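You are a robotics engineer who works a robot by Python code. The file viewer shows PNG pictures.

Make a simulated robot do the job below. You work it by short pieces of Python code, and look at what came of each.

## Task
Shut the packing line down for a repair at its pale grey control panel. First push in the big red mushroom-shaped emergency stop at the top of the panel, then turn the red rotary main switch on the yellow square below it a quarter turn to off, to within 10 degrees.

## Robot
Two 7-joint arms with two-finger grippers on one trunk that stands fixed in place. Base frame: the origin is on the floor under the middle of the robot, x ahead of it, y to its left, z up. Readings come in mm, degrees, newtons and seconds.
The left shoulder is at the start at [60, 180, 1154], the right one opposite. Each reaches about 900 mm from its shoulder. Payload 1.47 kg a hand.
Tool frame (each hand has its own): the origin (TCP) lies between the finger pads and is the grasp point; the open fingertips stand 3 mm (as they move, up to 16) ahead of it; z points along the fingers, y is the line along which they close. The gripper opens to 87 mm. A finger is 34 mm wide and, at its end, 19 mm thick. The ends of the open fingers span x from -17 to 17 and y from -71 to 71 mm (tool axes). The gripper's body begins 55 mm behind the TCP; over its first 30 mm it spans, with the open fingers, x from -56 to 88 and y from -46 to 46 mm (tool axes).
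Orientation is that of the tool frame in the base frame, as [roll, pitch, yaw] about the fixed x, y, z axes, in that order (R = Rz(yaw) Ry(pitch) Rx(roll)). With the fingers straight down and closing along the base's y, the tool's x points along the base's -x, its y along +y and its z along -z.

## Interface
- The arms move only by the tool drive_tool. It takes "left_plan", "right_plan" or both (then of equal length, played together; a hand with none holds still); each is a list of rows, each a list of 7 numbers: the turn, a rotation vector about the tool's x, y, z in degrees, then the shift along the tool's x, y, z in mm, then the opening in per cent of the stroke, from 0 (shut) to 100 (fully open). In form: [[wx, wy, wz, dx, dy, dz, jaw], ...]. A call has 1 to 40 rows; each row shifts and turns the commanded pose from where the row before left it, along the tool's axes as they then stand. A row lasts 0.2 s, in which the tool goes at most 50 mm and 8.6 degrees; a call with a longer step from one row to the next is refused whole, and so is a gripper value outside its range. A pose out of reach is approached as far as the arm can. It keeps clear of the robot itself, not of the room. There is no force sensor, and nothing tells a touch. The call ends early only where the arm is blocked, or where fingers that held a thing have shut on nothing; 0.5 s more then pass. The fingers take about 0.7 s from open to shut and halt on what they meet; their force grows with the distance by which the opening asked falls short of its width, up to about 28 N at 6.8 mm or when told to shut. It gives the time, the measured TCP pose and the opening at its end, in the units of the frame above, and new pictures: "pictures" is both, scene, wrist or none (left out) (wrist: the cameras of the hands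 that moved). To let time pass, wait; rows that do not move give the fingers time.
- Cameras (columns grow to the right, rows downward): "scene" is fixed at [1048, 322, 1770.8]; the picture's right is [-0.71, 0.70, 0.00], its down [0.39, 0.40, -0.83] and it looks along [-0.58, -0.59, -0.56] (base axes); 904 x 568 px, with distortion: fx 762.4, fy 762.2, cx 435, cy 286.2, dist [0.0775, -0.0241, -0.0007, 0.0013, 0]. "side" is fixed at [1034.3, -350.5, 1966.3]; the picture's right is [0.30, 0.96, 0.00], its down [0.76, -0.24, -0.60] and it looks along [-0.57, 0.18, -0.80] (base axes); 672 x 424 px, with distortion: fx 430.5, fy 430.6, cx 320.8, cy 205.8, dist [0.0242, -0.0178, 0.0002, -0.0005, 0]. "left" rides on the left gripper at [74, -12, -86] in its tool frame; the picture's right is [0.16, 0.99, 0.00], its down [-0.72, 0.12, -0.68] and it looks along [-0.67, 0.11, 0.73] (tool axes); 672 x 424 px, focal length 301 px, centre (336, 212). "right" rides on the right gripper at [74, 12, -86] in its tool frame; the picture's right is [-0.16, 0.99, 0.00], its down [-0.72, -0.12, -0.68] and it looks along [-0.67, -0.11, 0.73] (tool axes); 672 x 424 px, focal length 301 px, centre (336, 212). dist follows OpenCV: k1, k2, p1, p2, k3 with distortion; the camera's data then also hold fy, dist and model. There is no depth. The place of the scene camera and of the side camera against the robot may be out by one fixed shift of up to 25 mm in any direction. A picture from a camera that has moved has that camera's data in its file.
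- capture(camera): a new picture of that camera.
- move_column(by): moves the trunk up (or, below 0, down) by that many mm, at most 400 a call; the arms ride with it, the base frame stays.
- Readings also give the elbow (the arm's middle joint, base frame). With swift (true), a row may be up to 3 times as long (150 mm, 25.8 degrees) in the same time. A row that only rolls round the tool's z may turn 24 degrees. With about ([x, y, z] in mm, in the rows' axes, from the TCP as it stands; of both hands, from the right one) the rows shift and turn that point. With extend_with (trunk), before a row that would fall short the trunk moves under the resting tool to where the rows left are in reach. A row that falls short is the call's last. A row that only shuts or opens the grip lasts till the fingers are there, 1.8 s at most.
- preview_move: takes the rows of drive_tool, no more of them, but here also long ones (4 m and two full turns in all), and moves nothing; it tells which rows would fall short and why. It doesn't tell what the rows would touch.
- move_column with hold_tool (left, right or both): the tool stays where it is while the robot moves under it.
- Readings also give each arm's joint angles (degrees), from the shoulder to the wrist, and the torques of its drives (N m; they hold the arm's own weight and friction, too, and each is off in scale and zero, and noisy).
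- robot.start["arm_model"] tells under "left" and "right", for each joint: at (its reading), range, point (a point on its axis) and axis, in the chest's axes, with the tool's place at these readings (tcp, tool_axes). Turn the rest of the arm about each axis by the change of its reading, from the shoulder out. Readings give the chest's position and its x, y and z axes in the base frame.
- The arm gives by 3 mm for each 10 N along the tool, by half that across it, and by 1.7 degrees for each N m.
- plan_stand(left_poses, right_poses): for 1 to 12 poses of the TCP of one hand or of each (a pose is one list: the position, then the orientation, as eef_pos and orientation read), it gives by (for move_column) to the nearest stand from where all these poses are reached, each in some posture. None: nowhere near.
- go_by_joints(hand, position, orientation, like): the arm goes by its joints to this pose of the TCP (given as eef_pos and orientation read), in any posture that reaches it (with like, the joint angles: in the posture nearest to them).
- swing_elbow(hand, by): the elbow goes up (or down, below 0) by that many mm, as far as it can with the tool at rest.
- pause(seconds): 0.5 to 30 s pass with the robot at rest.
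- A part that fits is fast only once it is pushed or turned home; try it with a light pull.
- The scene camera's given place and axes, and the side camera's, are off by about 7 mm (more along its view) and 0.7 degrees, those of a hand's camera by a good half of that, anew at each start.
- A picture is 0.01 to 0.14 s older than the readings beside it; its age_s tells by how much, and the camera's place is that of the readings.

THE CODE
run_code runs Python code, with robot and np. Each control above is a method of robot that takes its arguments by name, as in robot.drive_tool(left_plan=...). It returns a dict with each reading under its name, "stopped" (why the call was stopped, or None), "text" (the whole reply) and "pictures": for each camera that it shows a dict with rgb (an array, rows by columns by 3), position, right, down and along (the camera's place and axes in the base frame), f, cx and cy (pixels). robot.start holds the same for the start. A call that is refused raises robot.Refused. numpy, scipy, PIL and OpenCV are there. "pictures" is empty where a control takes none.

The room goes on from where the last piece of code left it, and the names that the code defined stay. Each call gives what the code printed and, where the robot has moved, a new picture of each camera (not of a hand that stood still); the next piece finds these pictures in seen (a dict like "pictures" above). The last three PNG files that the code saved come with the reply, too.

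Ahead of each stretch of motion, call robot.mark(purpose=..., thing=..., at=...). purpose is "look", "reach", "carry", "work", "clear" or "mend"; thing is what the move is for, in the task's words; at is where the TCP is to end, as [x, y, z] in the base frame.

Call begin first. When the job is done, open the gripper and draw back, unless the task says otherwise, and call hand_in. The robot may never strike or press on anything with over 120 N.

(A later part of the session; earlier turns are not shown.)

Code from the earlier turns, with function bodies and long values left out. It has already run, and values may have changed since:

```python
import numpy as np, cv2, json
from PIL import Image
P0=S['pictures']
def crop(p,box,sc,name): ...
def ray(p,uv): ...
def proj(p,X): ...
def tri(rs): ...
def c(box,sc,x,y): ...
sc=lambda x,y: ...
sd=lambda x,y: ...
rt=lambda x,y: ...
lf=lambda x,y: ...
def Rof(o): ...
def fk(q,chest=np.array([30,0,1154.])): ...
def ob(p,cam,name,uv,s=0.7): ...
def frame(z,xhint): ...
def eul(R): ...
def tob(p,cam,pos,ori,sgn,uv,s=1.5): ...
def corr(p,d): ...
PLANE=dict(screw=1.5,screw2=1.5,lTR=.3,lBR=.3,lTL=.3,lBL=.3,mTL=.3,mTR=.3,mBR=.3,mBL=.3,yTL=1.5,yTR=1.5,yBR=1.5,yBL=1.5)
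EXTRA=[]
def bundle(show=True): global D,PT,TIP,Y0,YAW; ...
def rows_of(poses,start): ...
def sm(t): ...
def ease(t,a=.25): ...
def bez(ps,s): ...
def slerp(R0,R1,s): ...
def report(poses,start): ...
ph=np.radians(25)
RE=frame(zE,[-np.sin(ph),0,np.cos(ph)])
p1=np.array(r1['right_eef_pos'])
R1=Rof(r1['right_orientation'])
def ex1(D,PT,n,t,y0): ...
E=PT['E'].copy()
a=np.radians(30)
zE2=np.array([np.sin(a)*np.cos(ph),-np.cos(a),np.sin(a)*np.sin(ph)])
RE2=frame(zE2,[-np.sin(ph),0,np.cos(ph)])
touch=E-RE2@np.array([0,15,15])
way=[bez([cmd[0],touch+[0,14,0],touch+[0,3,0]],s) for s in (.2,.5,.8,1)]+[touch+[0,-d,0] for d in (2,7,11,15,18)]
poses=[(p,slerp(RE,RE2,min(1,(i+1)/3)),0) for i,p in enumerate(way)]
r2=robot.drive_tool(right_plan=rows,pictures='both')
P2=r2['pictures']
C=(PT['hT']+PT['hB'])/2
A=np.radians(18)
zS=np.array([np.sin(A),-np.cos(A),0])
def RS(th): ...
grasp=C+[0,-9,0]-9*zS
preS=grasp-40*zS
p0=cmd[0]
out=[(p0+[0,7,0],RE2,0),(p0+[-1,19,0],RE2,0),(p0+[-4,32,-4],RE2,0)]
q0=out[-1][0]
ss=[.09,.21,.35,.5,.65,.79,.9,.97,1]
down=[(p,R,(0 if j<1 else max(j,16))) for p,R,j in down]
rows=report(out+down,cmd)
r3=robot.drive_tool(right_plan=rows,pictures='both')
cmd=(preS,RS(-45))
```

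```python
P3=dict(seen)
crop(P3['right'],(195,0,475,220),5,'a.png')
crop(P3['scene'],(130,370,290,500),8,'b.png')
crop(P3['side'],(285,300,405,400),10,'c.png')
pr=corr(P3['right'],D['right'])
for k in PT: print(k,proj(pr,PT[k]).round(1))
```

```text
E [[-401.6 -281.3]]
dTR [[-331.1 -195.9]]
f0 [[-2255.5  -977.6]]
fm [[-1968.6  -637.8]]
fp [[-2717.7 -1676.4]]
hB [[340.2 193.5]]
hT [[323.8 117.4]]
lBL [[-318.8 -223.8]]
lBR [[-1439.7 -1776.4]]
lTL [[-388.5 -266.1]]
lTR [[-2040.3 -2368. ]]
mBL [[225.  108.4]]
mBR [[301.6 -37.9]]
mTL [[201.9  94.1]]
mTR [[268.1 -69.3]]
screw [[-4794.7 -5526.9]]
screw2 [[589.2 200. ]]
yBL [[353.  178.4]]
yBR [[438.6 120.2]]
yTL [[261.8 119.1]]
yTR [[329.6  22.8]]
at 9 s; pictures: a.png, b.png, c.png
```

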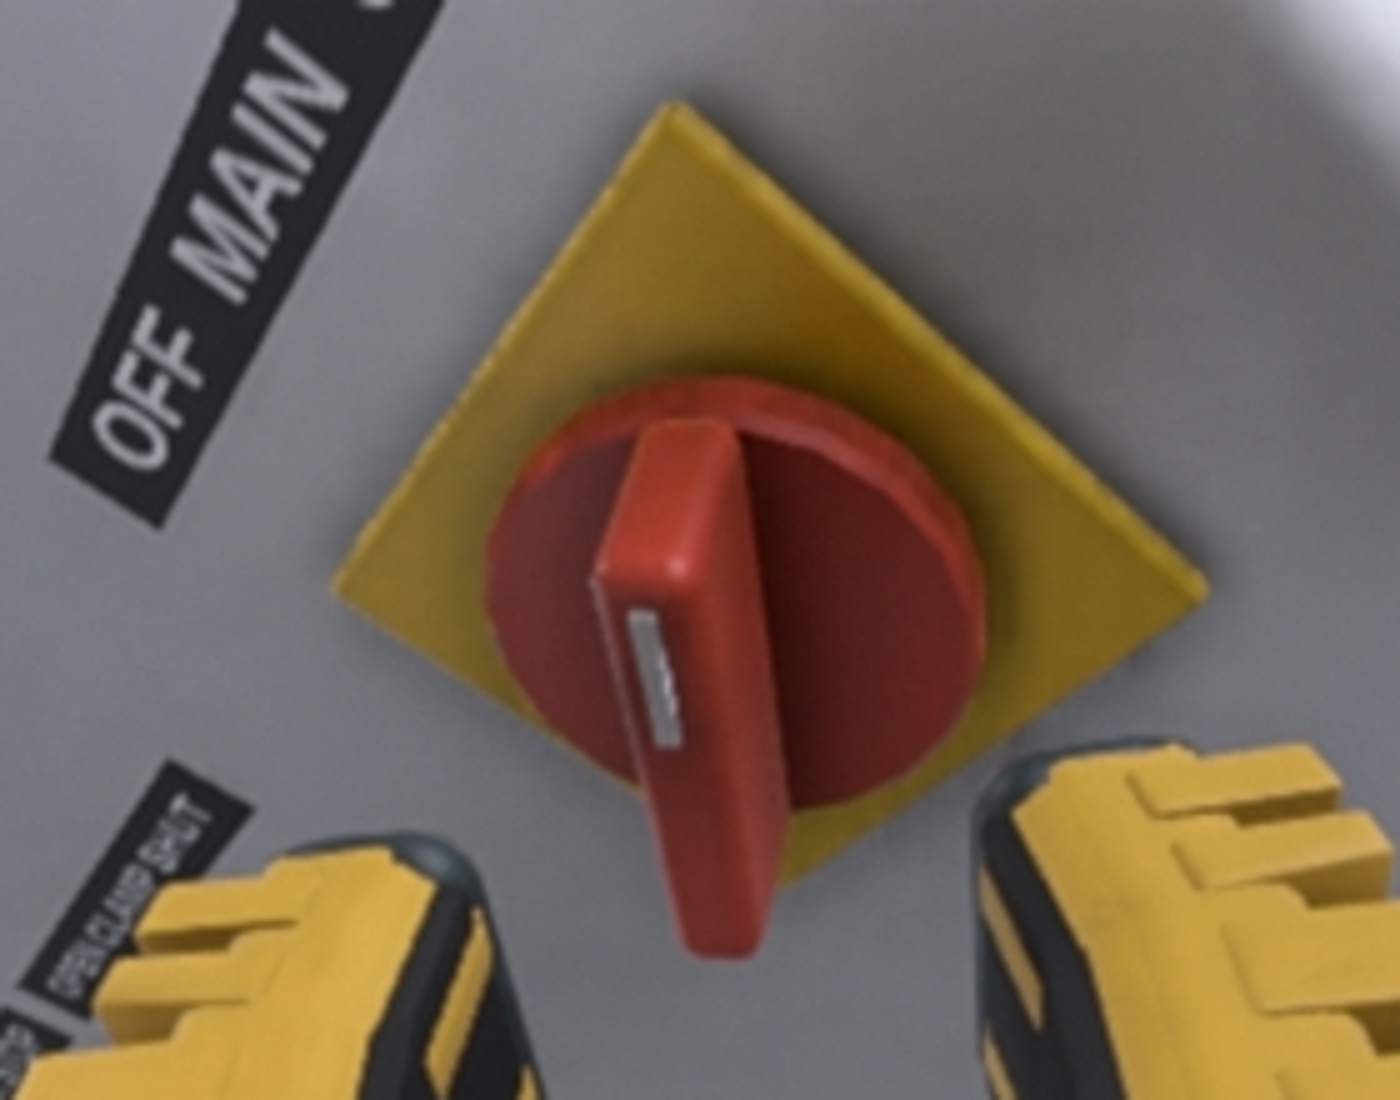

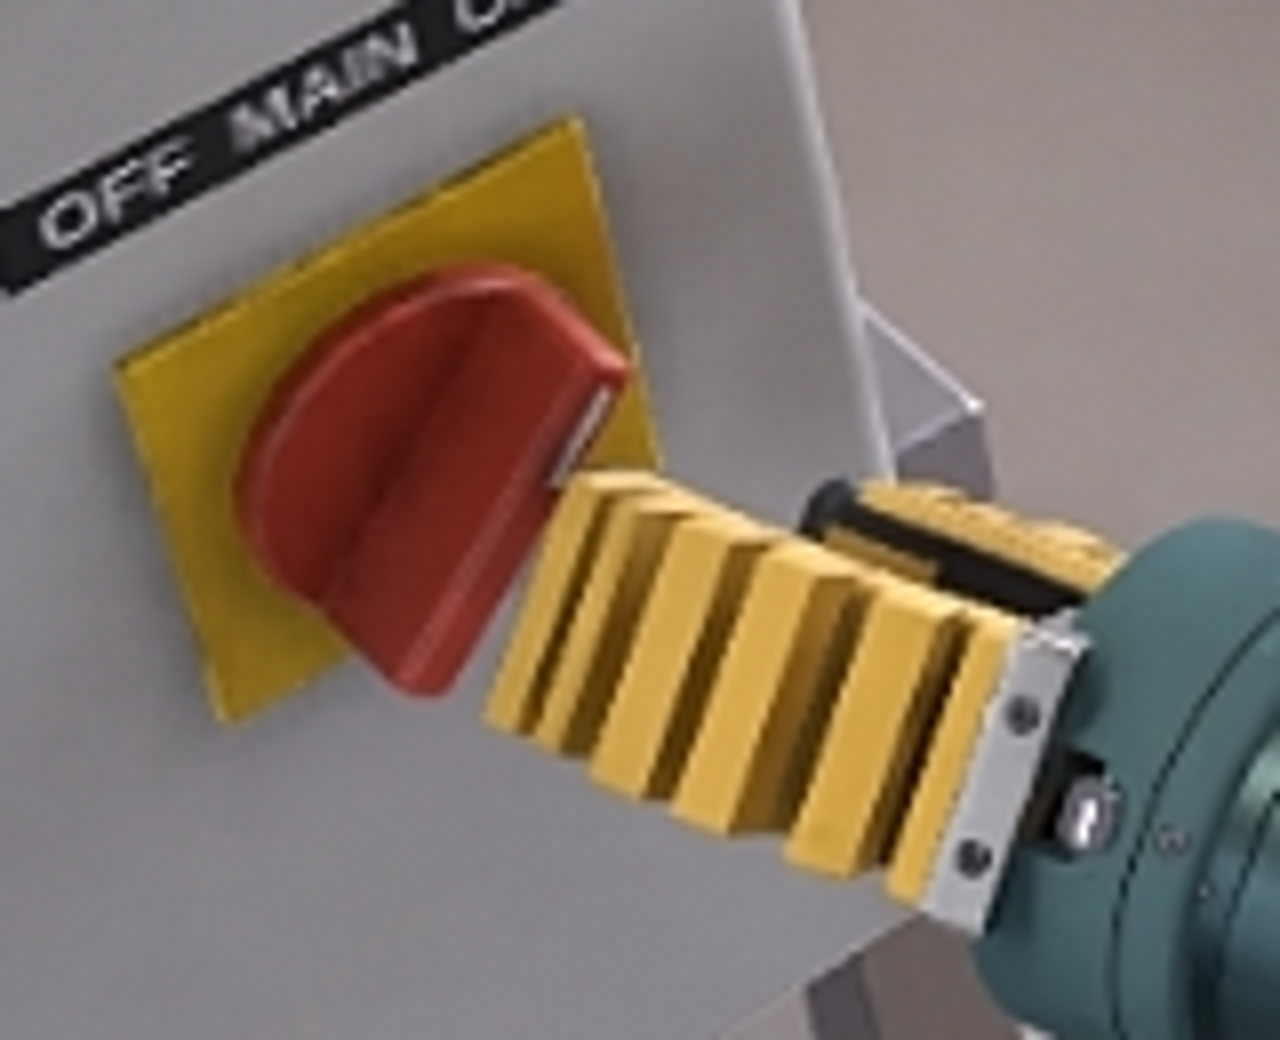

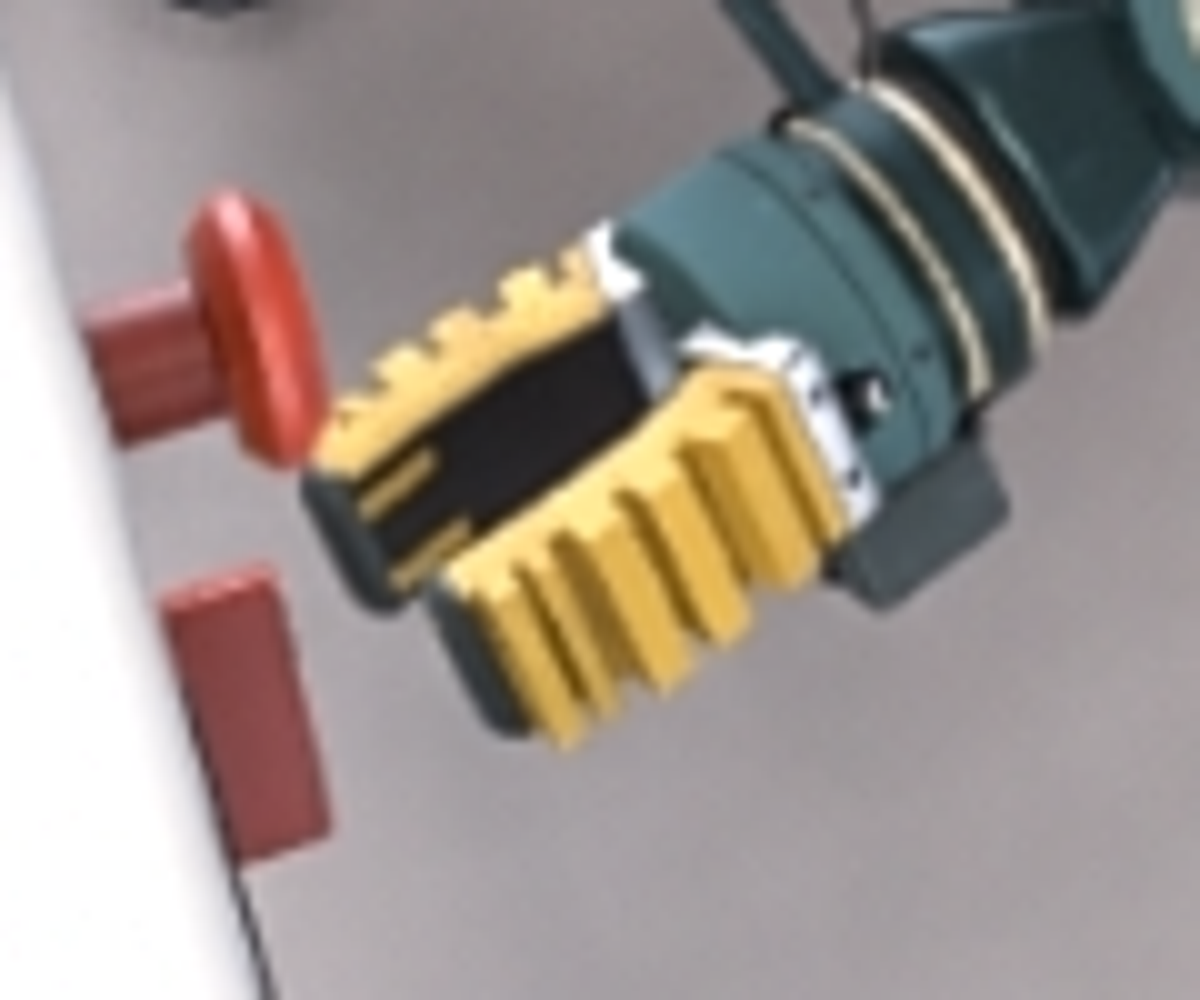

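```python
h3=lambda x,y:c((195,0),5,x,y)
for n,xy in dict(hT=(641,590),hB=(720,958),mTL=(47,460),mBL=(160,531),yTL=(331,588),yTR=(672,110),yBR=(1207,595)).items(): ob(P3['right'],'right',n,h3(*xy),1)
ob(P3['right'],'right','screw2',(589,200),1)
for n,(a_,b_) in dict(w1=((641,612),(670,551)),w2=((667,746),(625,637))).items():
    ob(P3['right'],'right',n,h3(*a_));ob(P0['scene'],'scene',n,c((110,340),7,*b_))
ob(P3['right'],'right','gm',h3(166,884),1.2);ob(P3['scene'],'scene','gm',c((130,370),8,572,476),1);ob(P3['side'],'side','gm',c((285,300),10,490,593),1)
ob(P3['right'],'right','gp',h3(1306,743),1.2)
p3=np.array(r3['right_eef_pos']);R3=Rof(r3['right_orientation'])
def ex3(D,PT,n,t,y0):
    fp,fm=[R3.T@(PT[k]-p3) for k in('gp','gm')]
    return [(fp[1]+fm[1])/2/.8,(fp[0]-fm[0])/.4,(fp[2]-fm[2])/.5,((fp[0]+fm[0])/2-16.5)/1.2]
EXTRA.append(ex3)
for k in('yTL','yTR','yBL','yBR'): PLANE[k]=2.0
bundle()
for k in('f0','fp','fm'): print(k,(R1.T@(PT[k]-p1)).round(1))
for k in('gp','gm','hT','hB'): print(k,(R3.T@(PT[k]-p3)).round(1))
C=(PT['hT']+PT['hB'])/2;d=PT['hT']-PT['hB'];print(C,np.degrees(np.arctan2(d[0],d[2])),np.linalg.norm(d))
def overlay(p,cam,box,k,lines,name):
    q=corr(p,D[cam]);im=np.array(Image.fromarray(p['rgb']).crop(box).resize(((box[2]-box[0])*k,(box[3]-box[1])*k),Image.BICUBIC))
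    for L,col in lines:
        u=(proj(q,np.array(L))-box[:2]+.5)*k-.5
        cv2.polylines(im,[np.round(u).astype(np.int32)],False,col,1,cv2.LINE_AA)
    Image.fromarray(im).save(name)
def knob(th,H=24,Rr=27,T=6):
    b=np.array([np.sin(np.radians(th)),0,np.cos(np.radians(th))]);s=np.array([b[2],0,-b[0]]);y=np.array([0,1.,0])
    rect=lambda dd:[C+i*Rr*b+j*T*s-dd*y for i,j in[(1,1),(1,-1),(-1,-1),(-1,1),(1,1)]]
    return [(rect(0),(0,255,0)),(rect(H),(0,255,255)),([C-H*y+Rr*np.array([np.cos(t),0,np.sin(t)]) for t in np.linspace(0,2*np.pi,40)],(0,255,255))]
overlay(P3['right'],'right',(250,10,450,210),5,knob(-45),'a.png')
overlay(P3['scene'],'scene',(130,370,230,470),10,knob(-45),'b.png')
```

```text
cost 30.357161462154505 102 shift [  9.5  -9.3 -10.9] tip [-14.2  62.8   2.7] yaw -0.03 0.37 y0 -340.4
scene [-11.01  11.19   7.18  -0.49   0.26   0.66]
side [-8.430e+00  1.756e+01 -6.650e+00  1.000e-02 -2.900e-01  1.000e-02]
left [-0.85 -0.01 -1.06  0.02 -0.06  0.07]
right [-3.22 -2.87 -1.08  0.21  0.27 -0.41]
E [ 815.4 -297.7 1328.1] [1.  1.5 0.8]
dTR [ 880.6 -338.8 1392.8] [1.1 1.5 0.8]
f0 [ 796.3 -248.5 1337.5] [1.1 1.6 1. ]
fm [ 815.2 -241.8 1350. ] [1.1 1.4 0.8]
fp [ 777.8 -261.6 1332.6] [0.9 1.5 0.8]
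gm [ 819.6 -273.  1176.9] [1.1 1.4 0.7]
gp [ 760.4 -291.9 1118.3] [0.9 1.6 0.9]
hB [ 833.3 -307.4 1120. ] [1.1 1.5 0.9]
hT [ 796.9 -307.3 1155.8] [1.  1.4 0.8]
lBL [ 865.4 -339.9 1381.5] [1.1 1.5 0.8]
lBR [ 766.  -340.  1381.5] [1.1 1.4 0.8]
lTL [ 865.8 -339.9 1394.8] [1.1 1.5 0.8]
lTR [ 766.1 -339.9 1394.8] [1.1 1.4 0.8]
mBL [ 859.9 -340.4 1191.4] [1.1 1.5 0.8]
mBR [ 770.8 -340.1 1191.4] [1.  1.4 0.8]
mTL [ 860.1 -340.5 1205. ] [1.1 1.5 0.8]
mTR [ 770.9 -340.1 1205.1] [1.  1.4 0.8]
screw [ 755.6 -339.2 1403.4] [1.  1.4 0.9]
screw2 [ 755.5 -339.2  995. ] [1.  1.4 1.5]
w1 [ 798.8 -307.  1154.4] [1.  1.6 0.7]
w2 [ 809.4 -306.2 1143.9] [1.1 1.5 0.8]
yBL [ 849.9 -338.3 1103.6] [1.1 1.5 1. ]
yBR [ 780.5 -338.3 1103.6] [0.9 1.4 0.9]
yTL [ 850.  -338.6 1172.4] [1.1 1.5 0.7]
yTR [ 780.5 -338.4 1172.4] [0.9 1.4 0.7]
big [('scene', 'f0', array([0.5, 2.2]))]
f0 [11.7  0.2  7.1]
fp [15.1 22.9 10.7]
fm [ 15.1 -22.9  10.8]
gp [16.2 45.2  9.5]
gm [ 16.2 -40.3   9.7]
hT [22.8 -2.4 35.4]
hB [-27.   -3.1  46.6]
[ 815.08716238 -307.34741171 1137.88693524] -45.45994456954748 51.09067126046346
at 9 s; pictures: a.png, b.png
```

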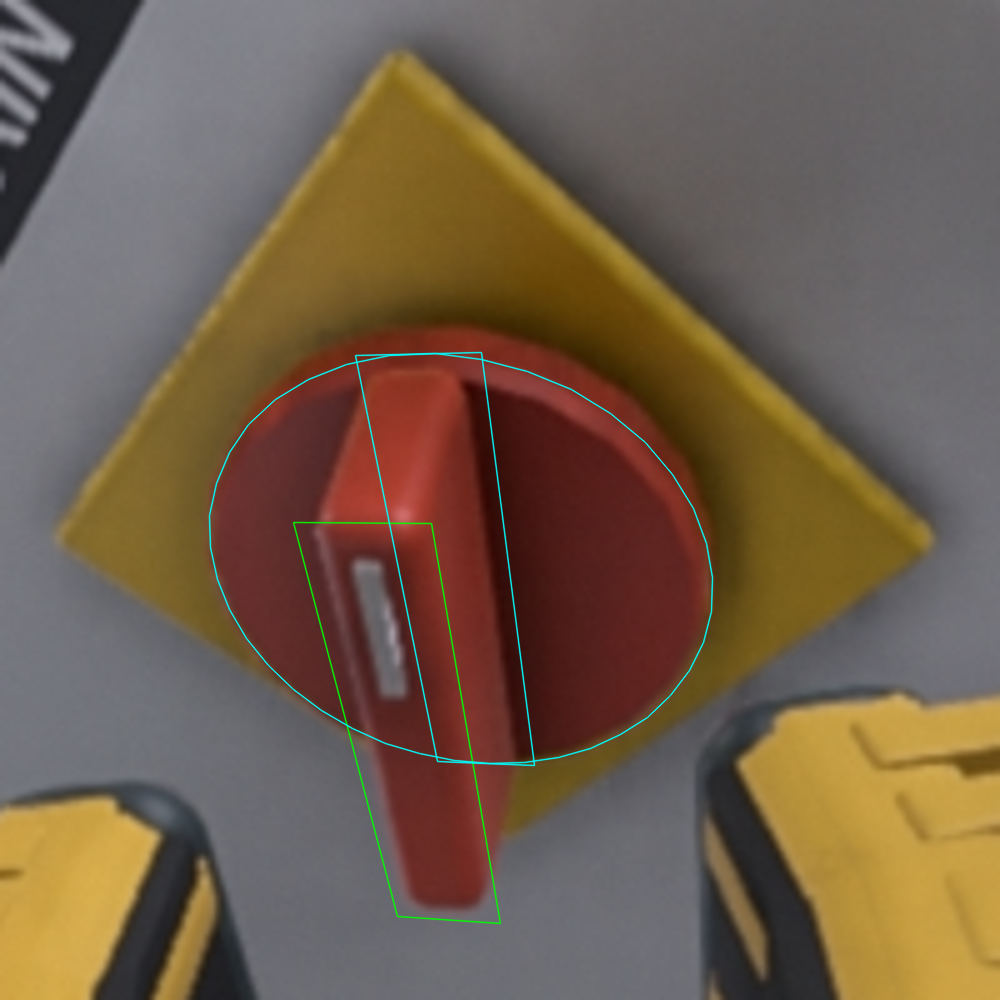

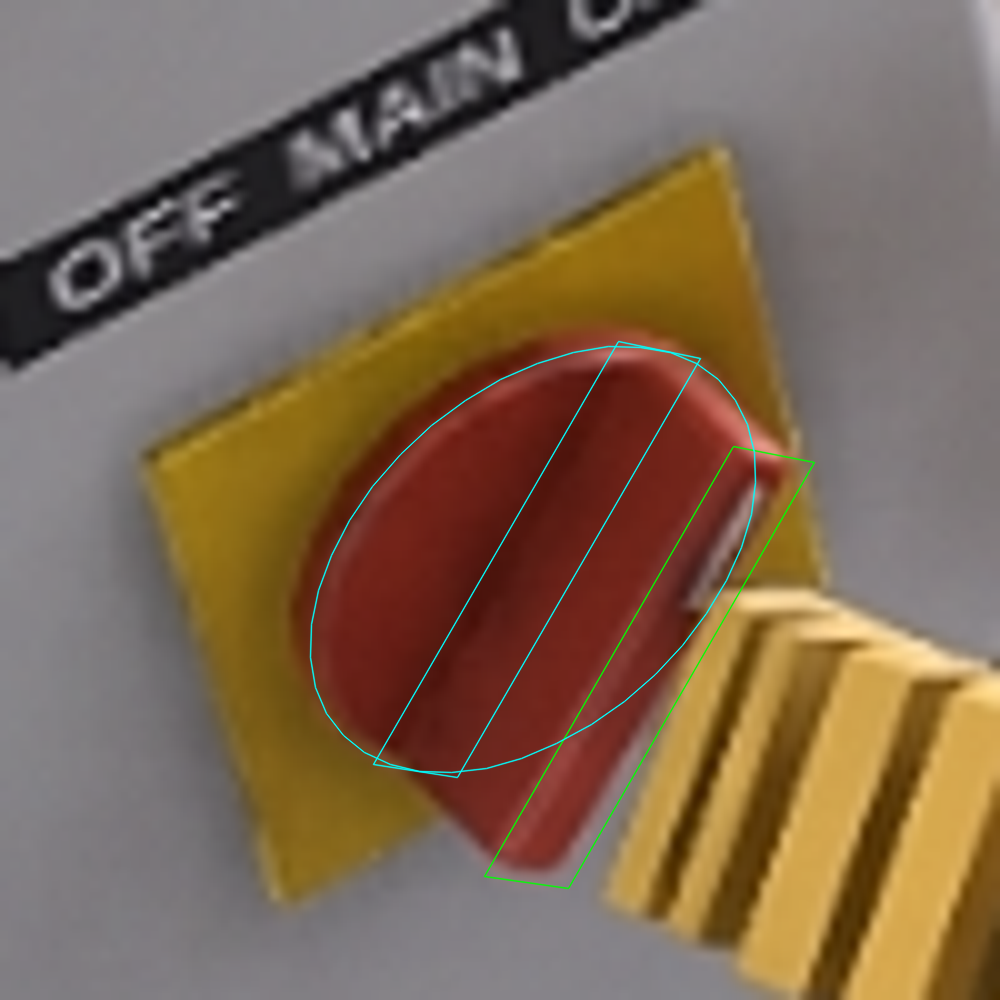

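```python
grasp=np.array([813.5,-309.3,1138.0])
poses=[(cmd[0]+(grasp-cmd[0])*s,RS(-45),j) for s,j in[(.15,45),(.42,45),(.7,41),(.9,36),(1,30)]]+[(grasp,RS(-45),0)]
rows=report(poses,cmd)
robot.mark(purpose='reach',thing='main switch',at=[float(v) for v in grasp])
r4=robot.drive_tool(right_plan=rows,pictures='both')
print(r4['text']);cmd=(grasp,RS(-45))
P4=r4['pictures']
overlay(P4['right'],'right',(220,60,480,280),5,knob(-45,23.5,26,4),'a.png')
overlay(P4['scene'],'scene',(130,370,250,480),9,knob(-45,23.5,26,4),'b.png')
crop(robot.capture(camera='side')['pictures']['side'],(285,300,405,400),10,'c.png')
```

```text
[ 801.7 -276.2 1137.1] reach 688 turn 0.0 step 6.2 45
[ 805.5 -286.7 1137.4] reach 690 turn 0.0 step 11.2 45
[ 809.3 -297.6 1137.7] reach 693 turn 0.0 step 11.6 41
[ 812.1 -305.4 1137.9] reach 695 turn 0.0 step 8.3 36
[ 813.5 -309.3 1138. ] reach 696 turn 0.0 step 4.1 30
[ 813.5 -309.3 1138. ] reach 696 turn 0.0 step 0.0 0
every row is in reach
time_s: 11.6
left_eef_pos: [322.3, 20.5, 1495.9]
left_orientation: [-179.9, 0.0, -180.0]
left_width: 87.0
left_joint angles: [-50.4, 9.6, 1.8, 70.8, -13.7, 115.0, 48.0]
left_joint torques: [-2.56, -4.04, 2.4, -9.09, 0.0, 0.02, -0.01]
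left_elbow: [119.6, 229.5, 1512.7]
right_eef_pos: [814.3, -305.6, 1139.2]
right_orientation: [-90.4, -46.2, -161.8]
right_width: 3.2
right_joint angles: [-8.3, 79.7, -18.9, 28.7, -94.8, 77.6, -29.7]
right_joint torques: [-5.03, -26.88, -1.14, -6.5, -0.24, 1.18, -0.09]
right_elbow: [424.6, -150.8, 1195.5]
right joints allow a turn about the tool's z of: [200.0, -140.0]
trunk travel left (down, up): [-154.0, 76.0]
chest position: [31.2, -0.2, 1154.7]
chest axes: [[1.0, 0.0, -0.0002], [0.0, 1.0, -0.0005], [0.0002, 0.0005, 1.0]]
at 12 s; pictures: scene, right, side, a.png, b.png, c.png
```

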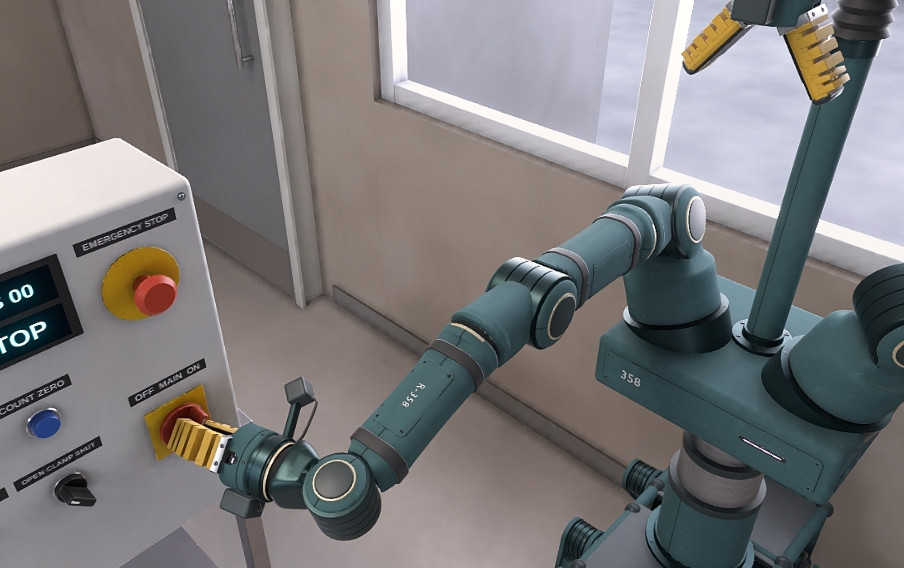

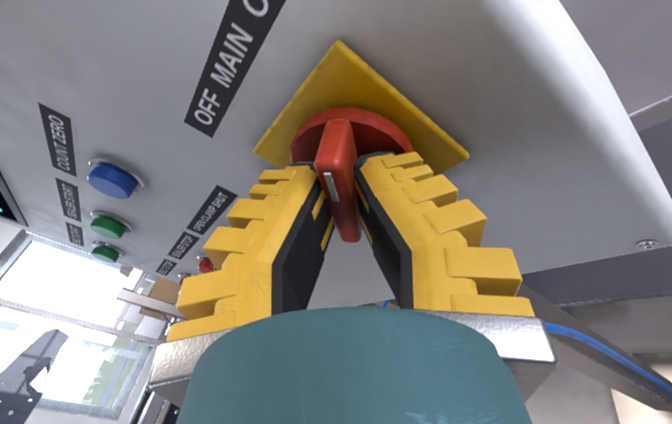

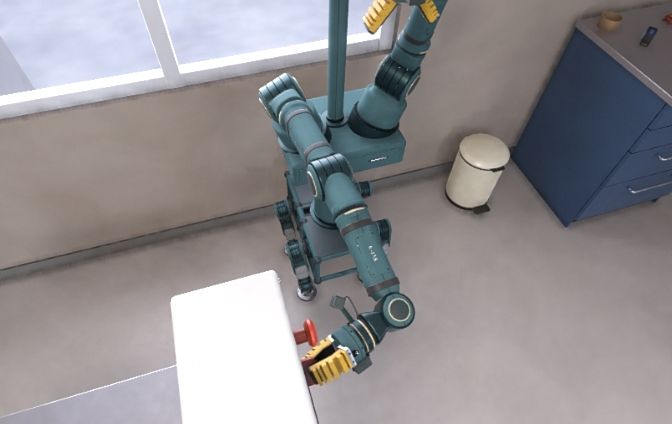

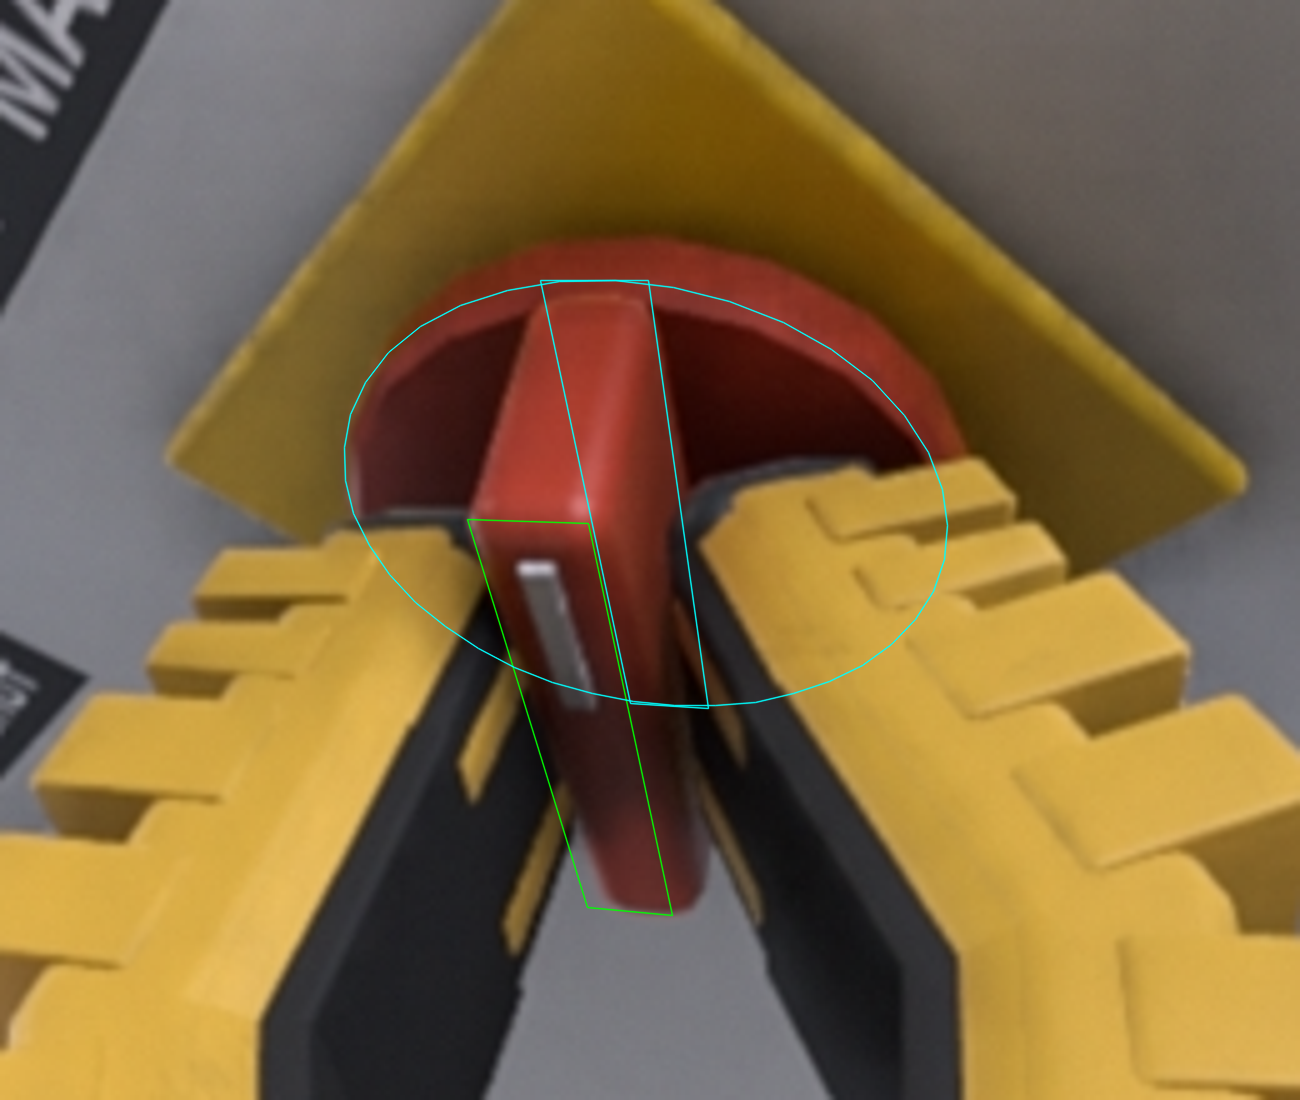

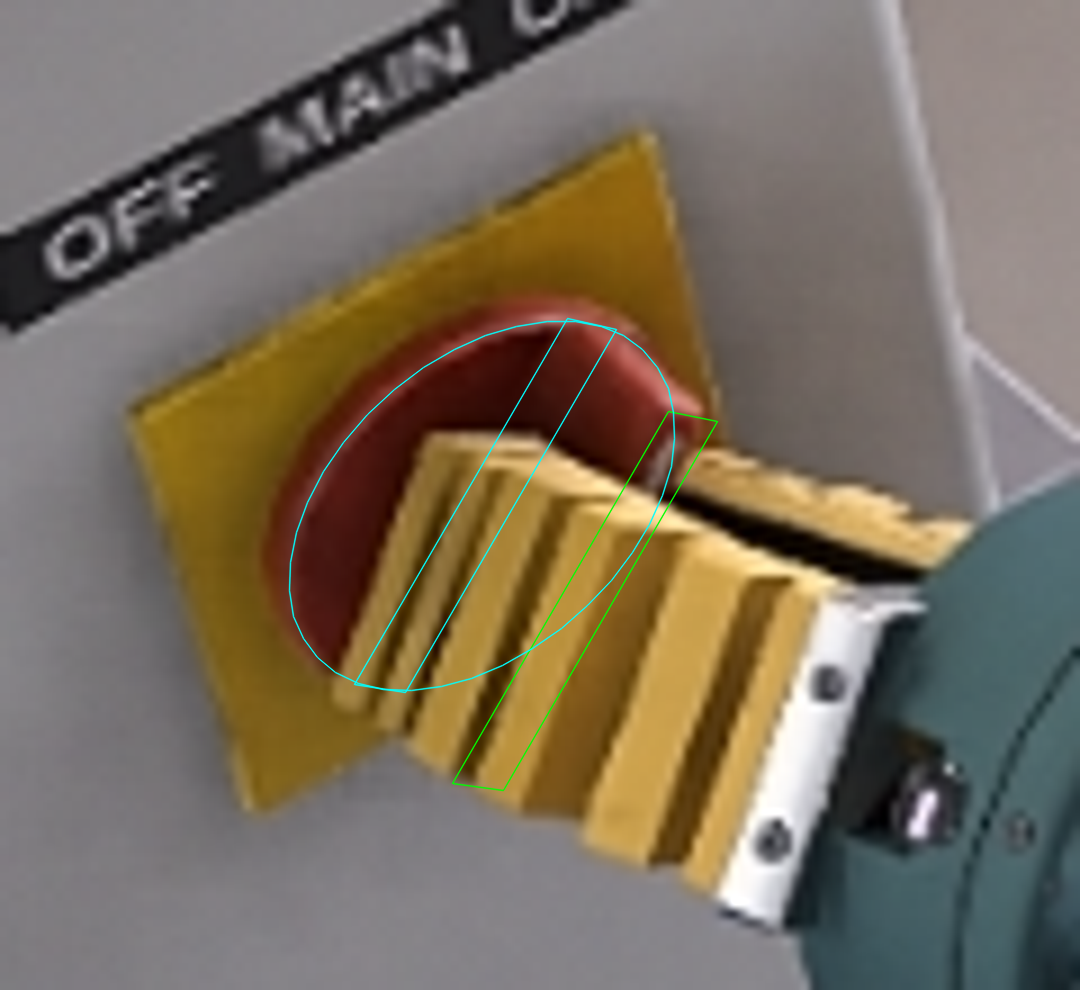

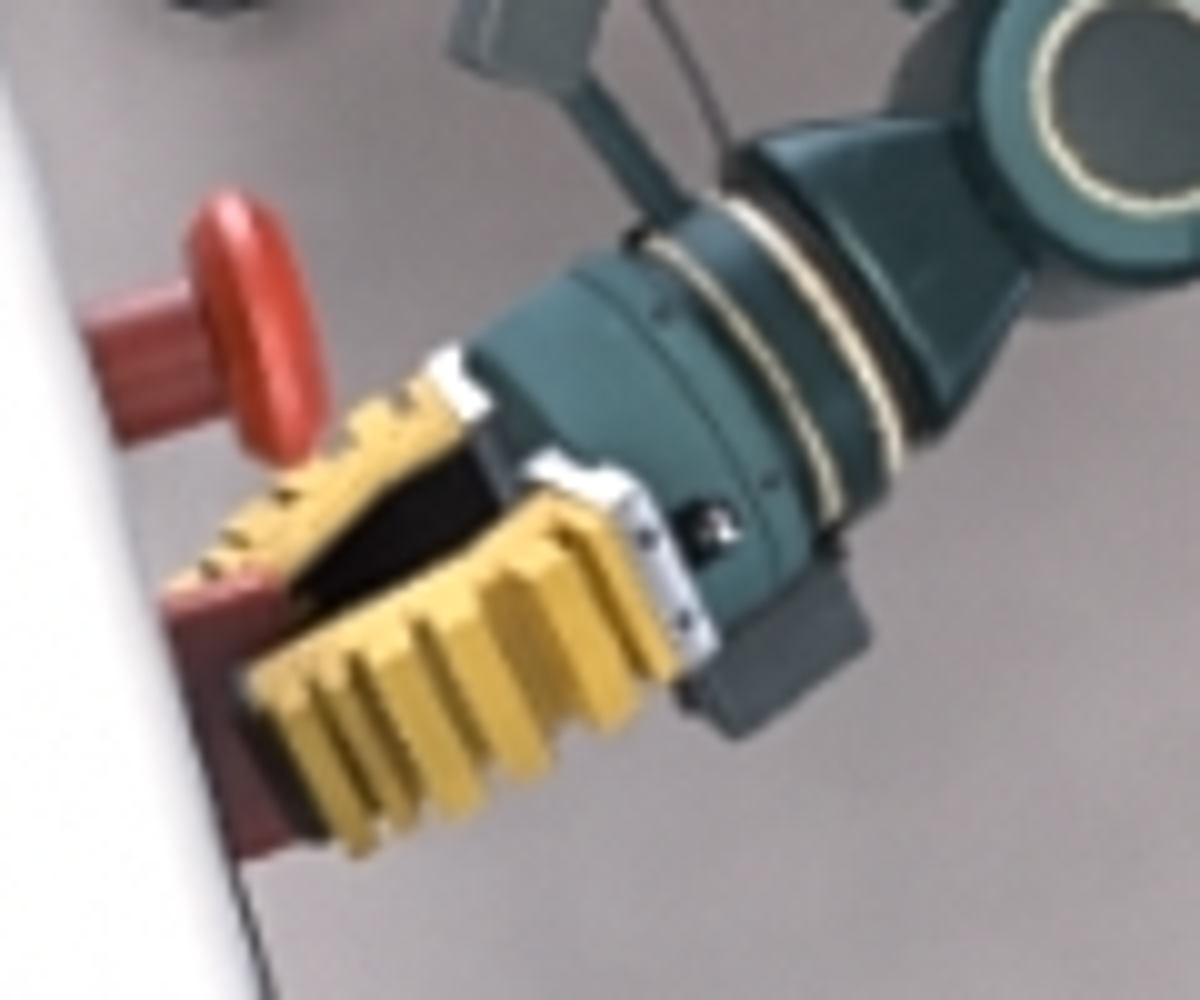

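```python
N=12
poses=[(grasp,RS(-45+91*ease(i/N)),0) for i in range(1,N+1)]
rows=rows_of(poses,cmd)
rows=[[0,0,r[2],0,0,0,0] for r in rows];print(np.round([r[2] for r in rows],1))
print(robot.preview_move(right_plan=rows)['text'])
robot.mark(purpose='work',thing='main switch',at=[float(v) for v in grasp])
r5=robot.drive_tool(right_plan=rows,pictures='both')
print(r5['text']);cmd=(grasp,RS(46));print(eul(RS(46)))
P5=r5['pictures']
overlay(P5['right'],'right',(220,60,480,280),5,knob(45,23.5,26,4),'a.png')
overlay(P5['scene'],'scene',(130,370,250,480),9,knob(45,23.5,26,4),'b.png')
```

```text
[-1.7 -5.  -8.3 -9.8 -9.7 -9.6 -9.6 -9.7 -9.8 -8.3 -5.  -1.7]
every row is in reach
time_s: 14.3
left_eef_pos: [320.0, 20.9, 1495.0]
left_orientation: [-179.9, 0.0, -180.0]
left_width: 87.0
left_joint angles: [-50.4, 9.6, 1.8, 70.8, -13.7, 115.0, 48.0]
left_joint torques: [-2.77, -4.03, 2.4, -9.24, -0.01, 0.01, 0.0]
left_elbow: [119.6, 229.5, 1512.7]
right_eef_pos: [811.6, -306.3, 1138.6]
right_orientation: [90.5, -46.1, 17.4]
right_width: 2.6
right_joint angles: [-9.0, 80.1, -22.0, 28.3, -91.7, 77.1, -117.5]
right_joint torques: [-6.4, -27.96, -1.95, -6.96, -1.04, 0.04, -0.16]
right_elbow: [423.7, -148.5, 1197.4]
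right joints allow a turn about the tool's z of: [290.0, -50.0]
trunk travel left (down, up): [-154.0, 76.0]
chest position: [30.8, -0.3, 1154.7]
chest axes: [[1.0, 0.0, 0.0002], [0.0, 1.0, -0.0004], [-0.0002, 0.0004, 1.0]]
[ 90.         -45.43738225  18.        ]
at 14 s; pictures: scene, right, side, a.png, b.png
```

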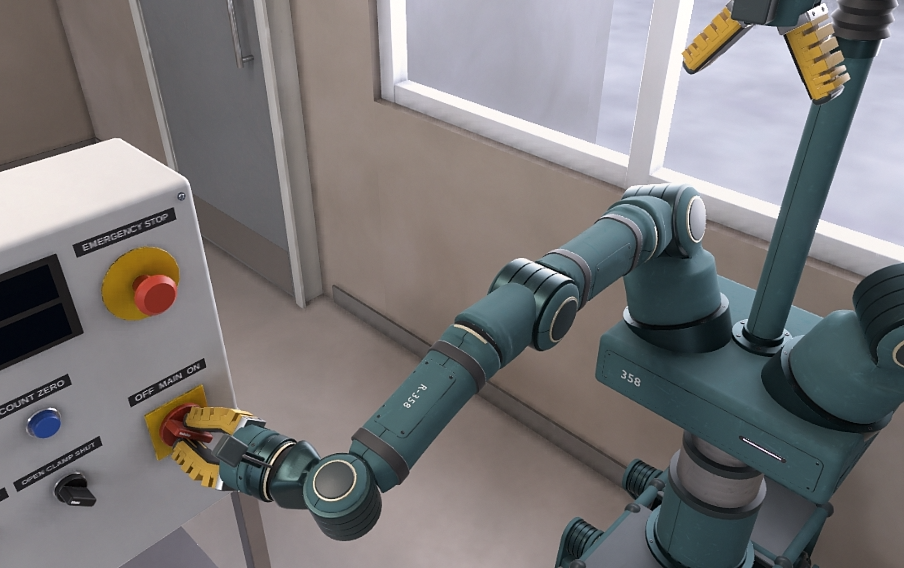

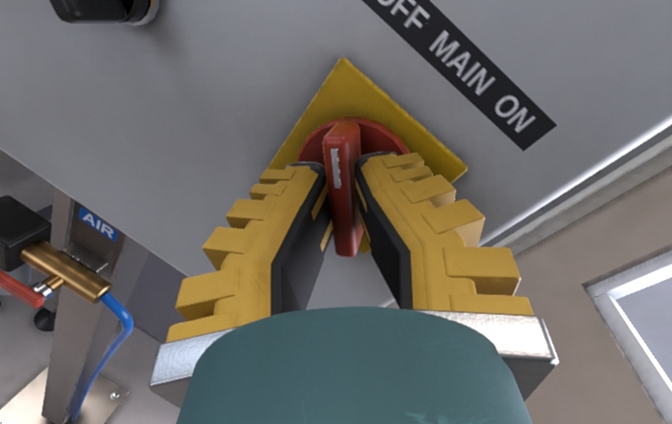

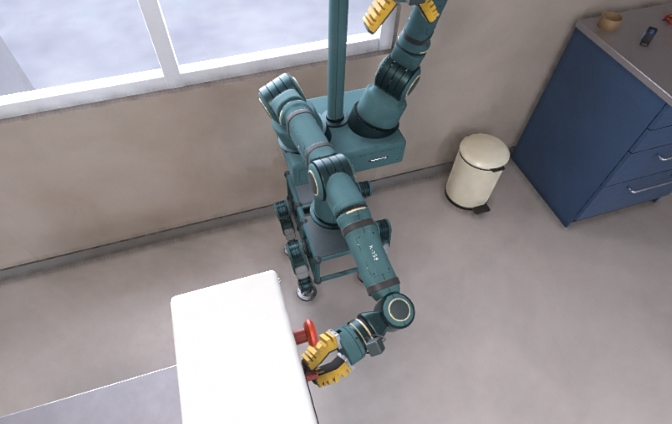

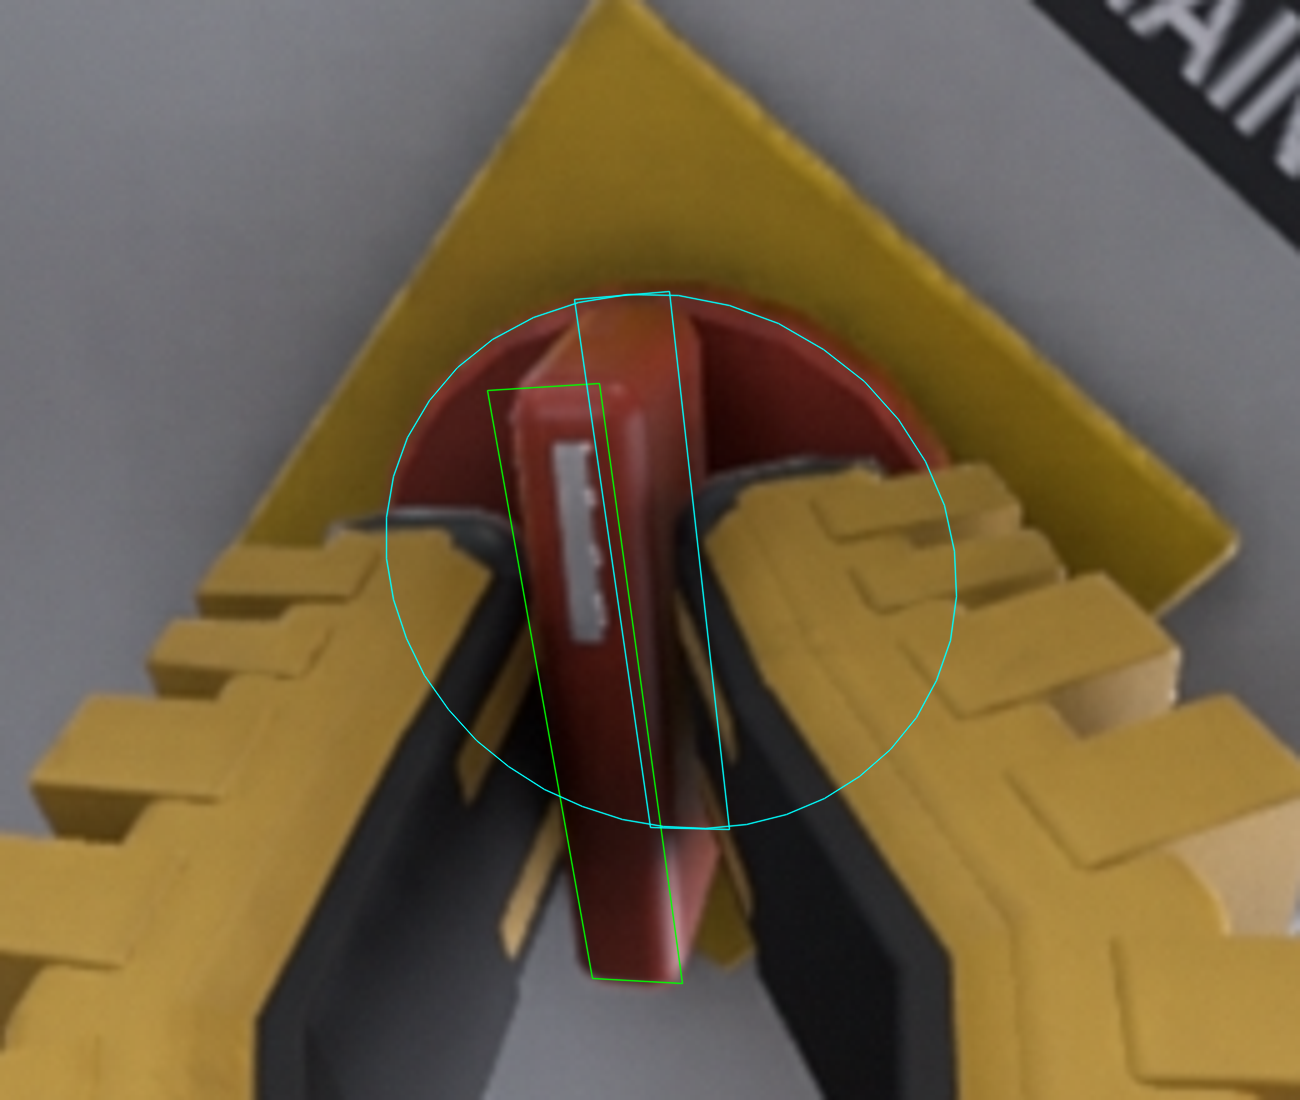

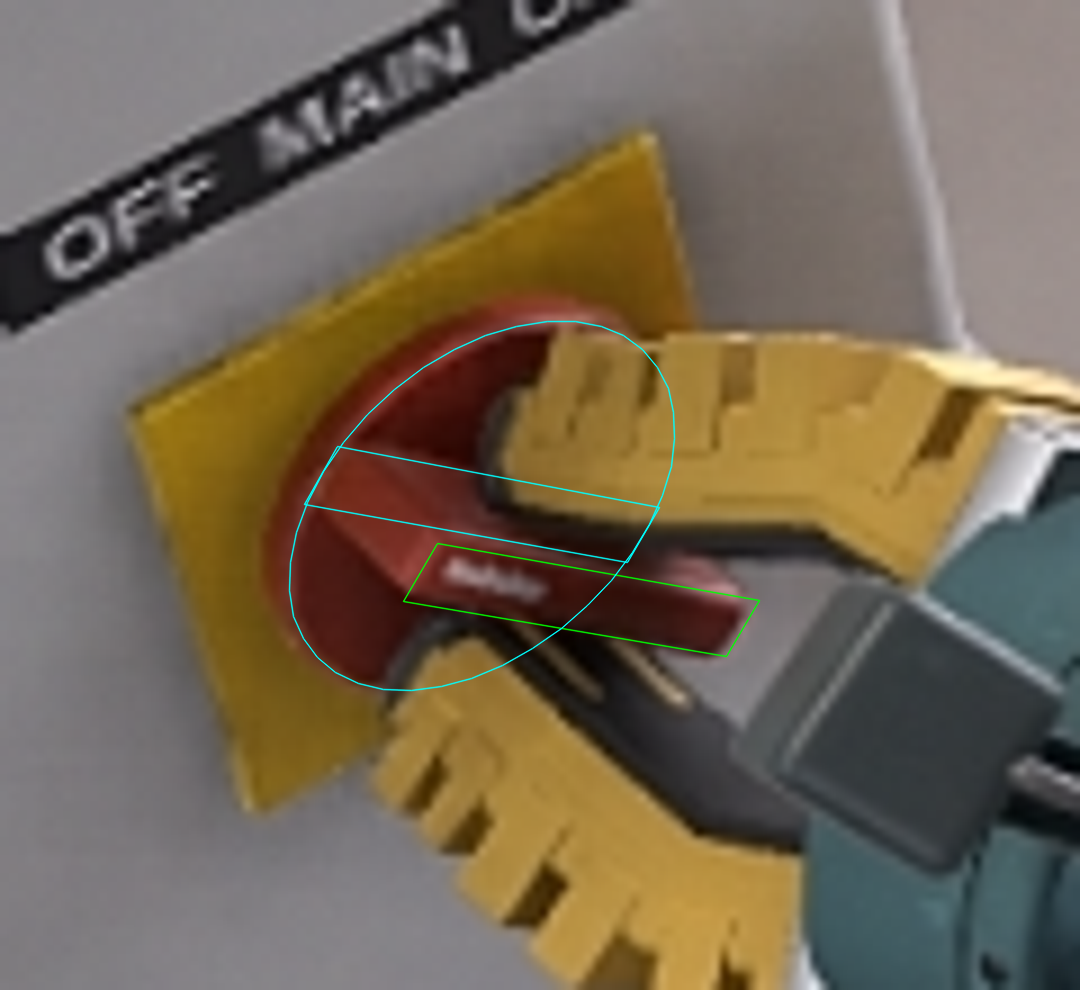

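```python
R=cmd[1];g=grasp+[0,3,0]
poses=[(g,R,20),(g,R,35)]+[(g-d*zS+[-e,0,0],R,j) for d,e,j in[(8,0,40),(25,0,50),(52,4,70),(82,16,90),(108,34,100),(124,50,100),(130,57,100)]]
rows=report(poses,cmd)
robot.mark(purpose='clear',thing='main switch',at=[float(v) for v in poses[-1][0]])
r6=robot.drive_tool(right_plan=rows,pictures='both')
print(r6['text']);cmd=poses[-1][:2]
P6=r6['pictures']
overlay(P6['right'],'right',(180,0,440,200),5,knob(45,23.5,26,4),'a.png')
overlay(P6['scene'],'scene',(130,370,250,480),9,knob(45,23.5,26,4),'b.png')
im=np.concatenate([P[ 'scene']['rgb'][230:340,90:200] for P in (P0,P2,P6)],1)
Image.fromarray(im).resize((330*4,440),Image.BICUBIC).save('c.png')
```

```text
[ 813.5 -306.3 1138. ] reach 696 turn 0.0 step 3.0 20
[ 813.5 -306.3 1138. ] reach 696 turn 0.0 step 0.0 35
[ 811.  -298.7 1138. ] reach 695 turn 0.0 step 8.0 40
[ 805.8 -282.5 1138. ] reach 691 turn 0.0 step 17.0 50
[ 793.4 -256.8 1138. ] reach 682 turn 0.0 step 28.5 70
[ 772.2 -228.3 1138. ] reach 667 turn 0.0 step 35.6 90
[ 746.1 -203.6 1138. ] reach 647 turn 0.0 step 35.9 100
[ 725.2 -188.4 1138. ] reach 630 turn 0.0 step 25.9 100
[ 716.3 -182.7 1138. ] reach 624 turn 0.0 step 10.5 100
every row is in reach
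time_s: 16.6
left_eef_pos: [320.2, 20.4, 1495.0]
left_orientation: [-179.9, 0.0, -180.0]
left_width: 87.0
left_joint angles: [-50.4, 9.6, 1.8, 70.6, -13.8, 115.2, 48.0]
left_joint torques: [-2.58, -4.07, 2.49, -8.99, -0.02, 0.01, -0.04]
left_elbow: [122.8, 231.6, 1511.8]
right_eef_pos: [715.1, -181.4, 1137.6]
right_orientation: [90.1, -45.6, 18.0]
right_width: 87.1
right_joint angles: [-25.3, 66.0, -18.2, 67.9, -92.6, 90.6, -97.6]
right_joint torques: [-8.75, -23.96, -1.02, -6.72, -1.06, 0.68, -0.02]
right_elbow: [377.8, -90.7, 1310.7]
right joints allow a turn about the tool's z of: [270.0, -70.0]
trunk travel left (down, up): [-154.0, 76.0]
chest position: [30.4, -0.6, 1154.3]
chest axes: [[1.0, 0.0, 0.0], [0.0, 1.0, 0.0], [0.0, 0.0, 1.0]]
at 17 s; pictures: scene, right, side, a.png, b.png, c.png
```

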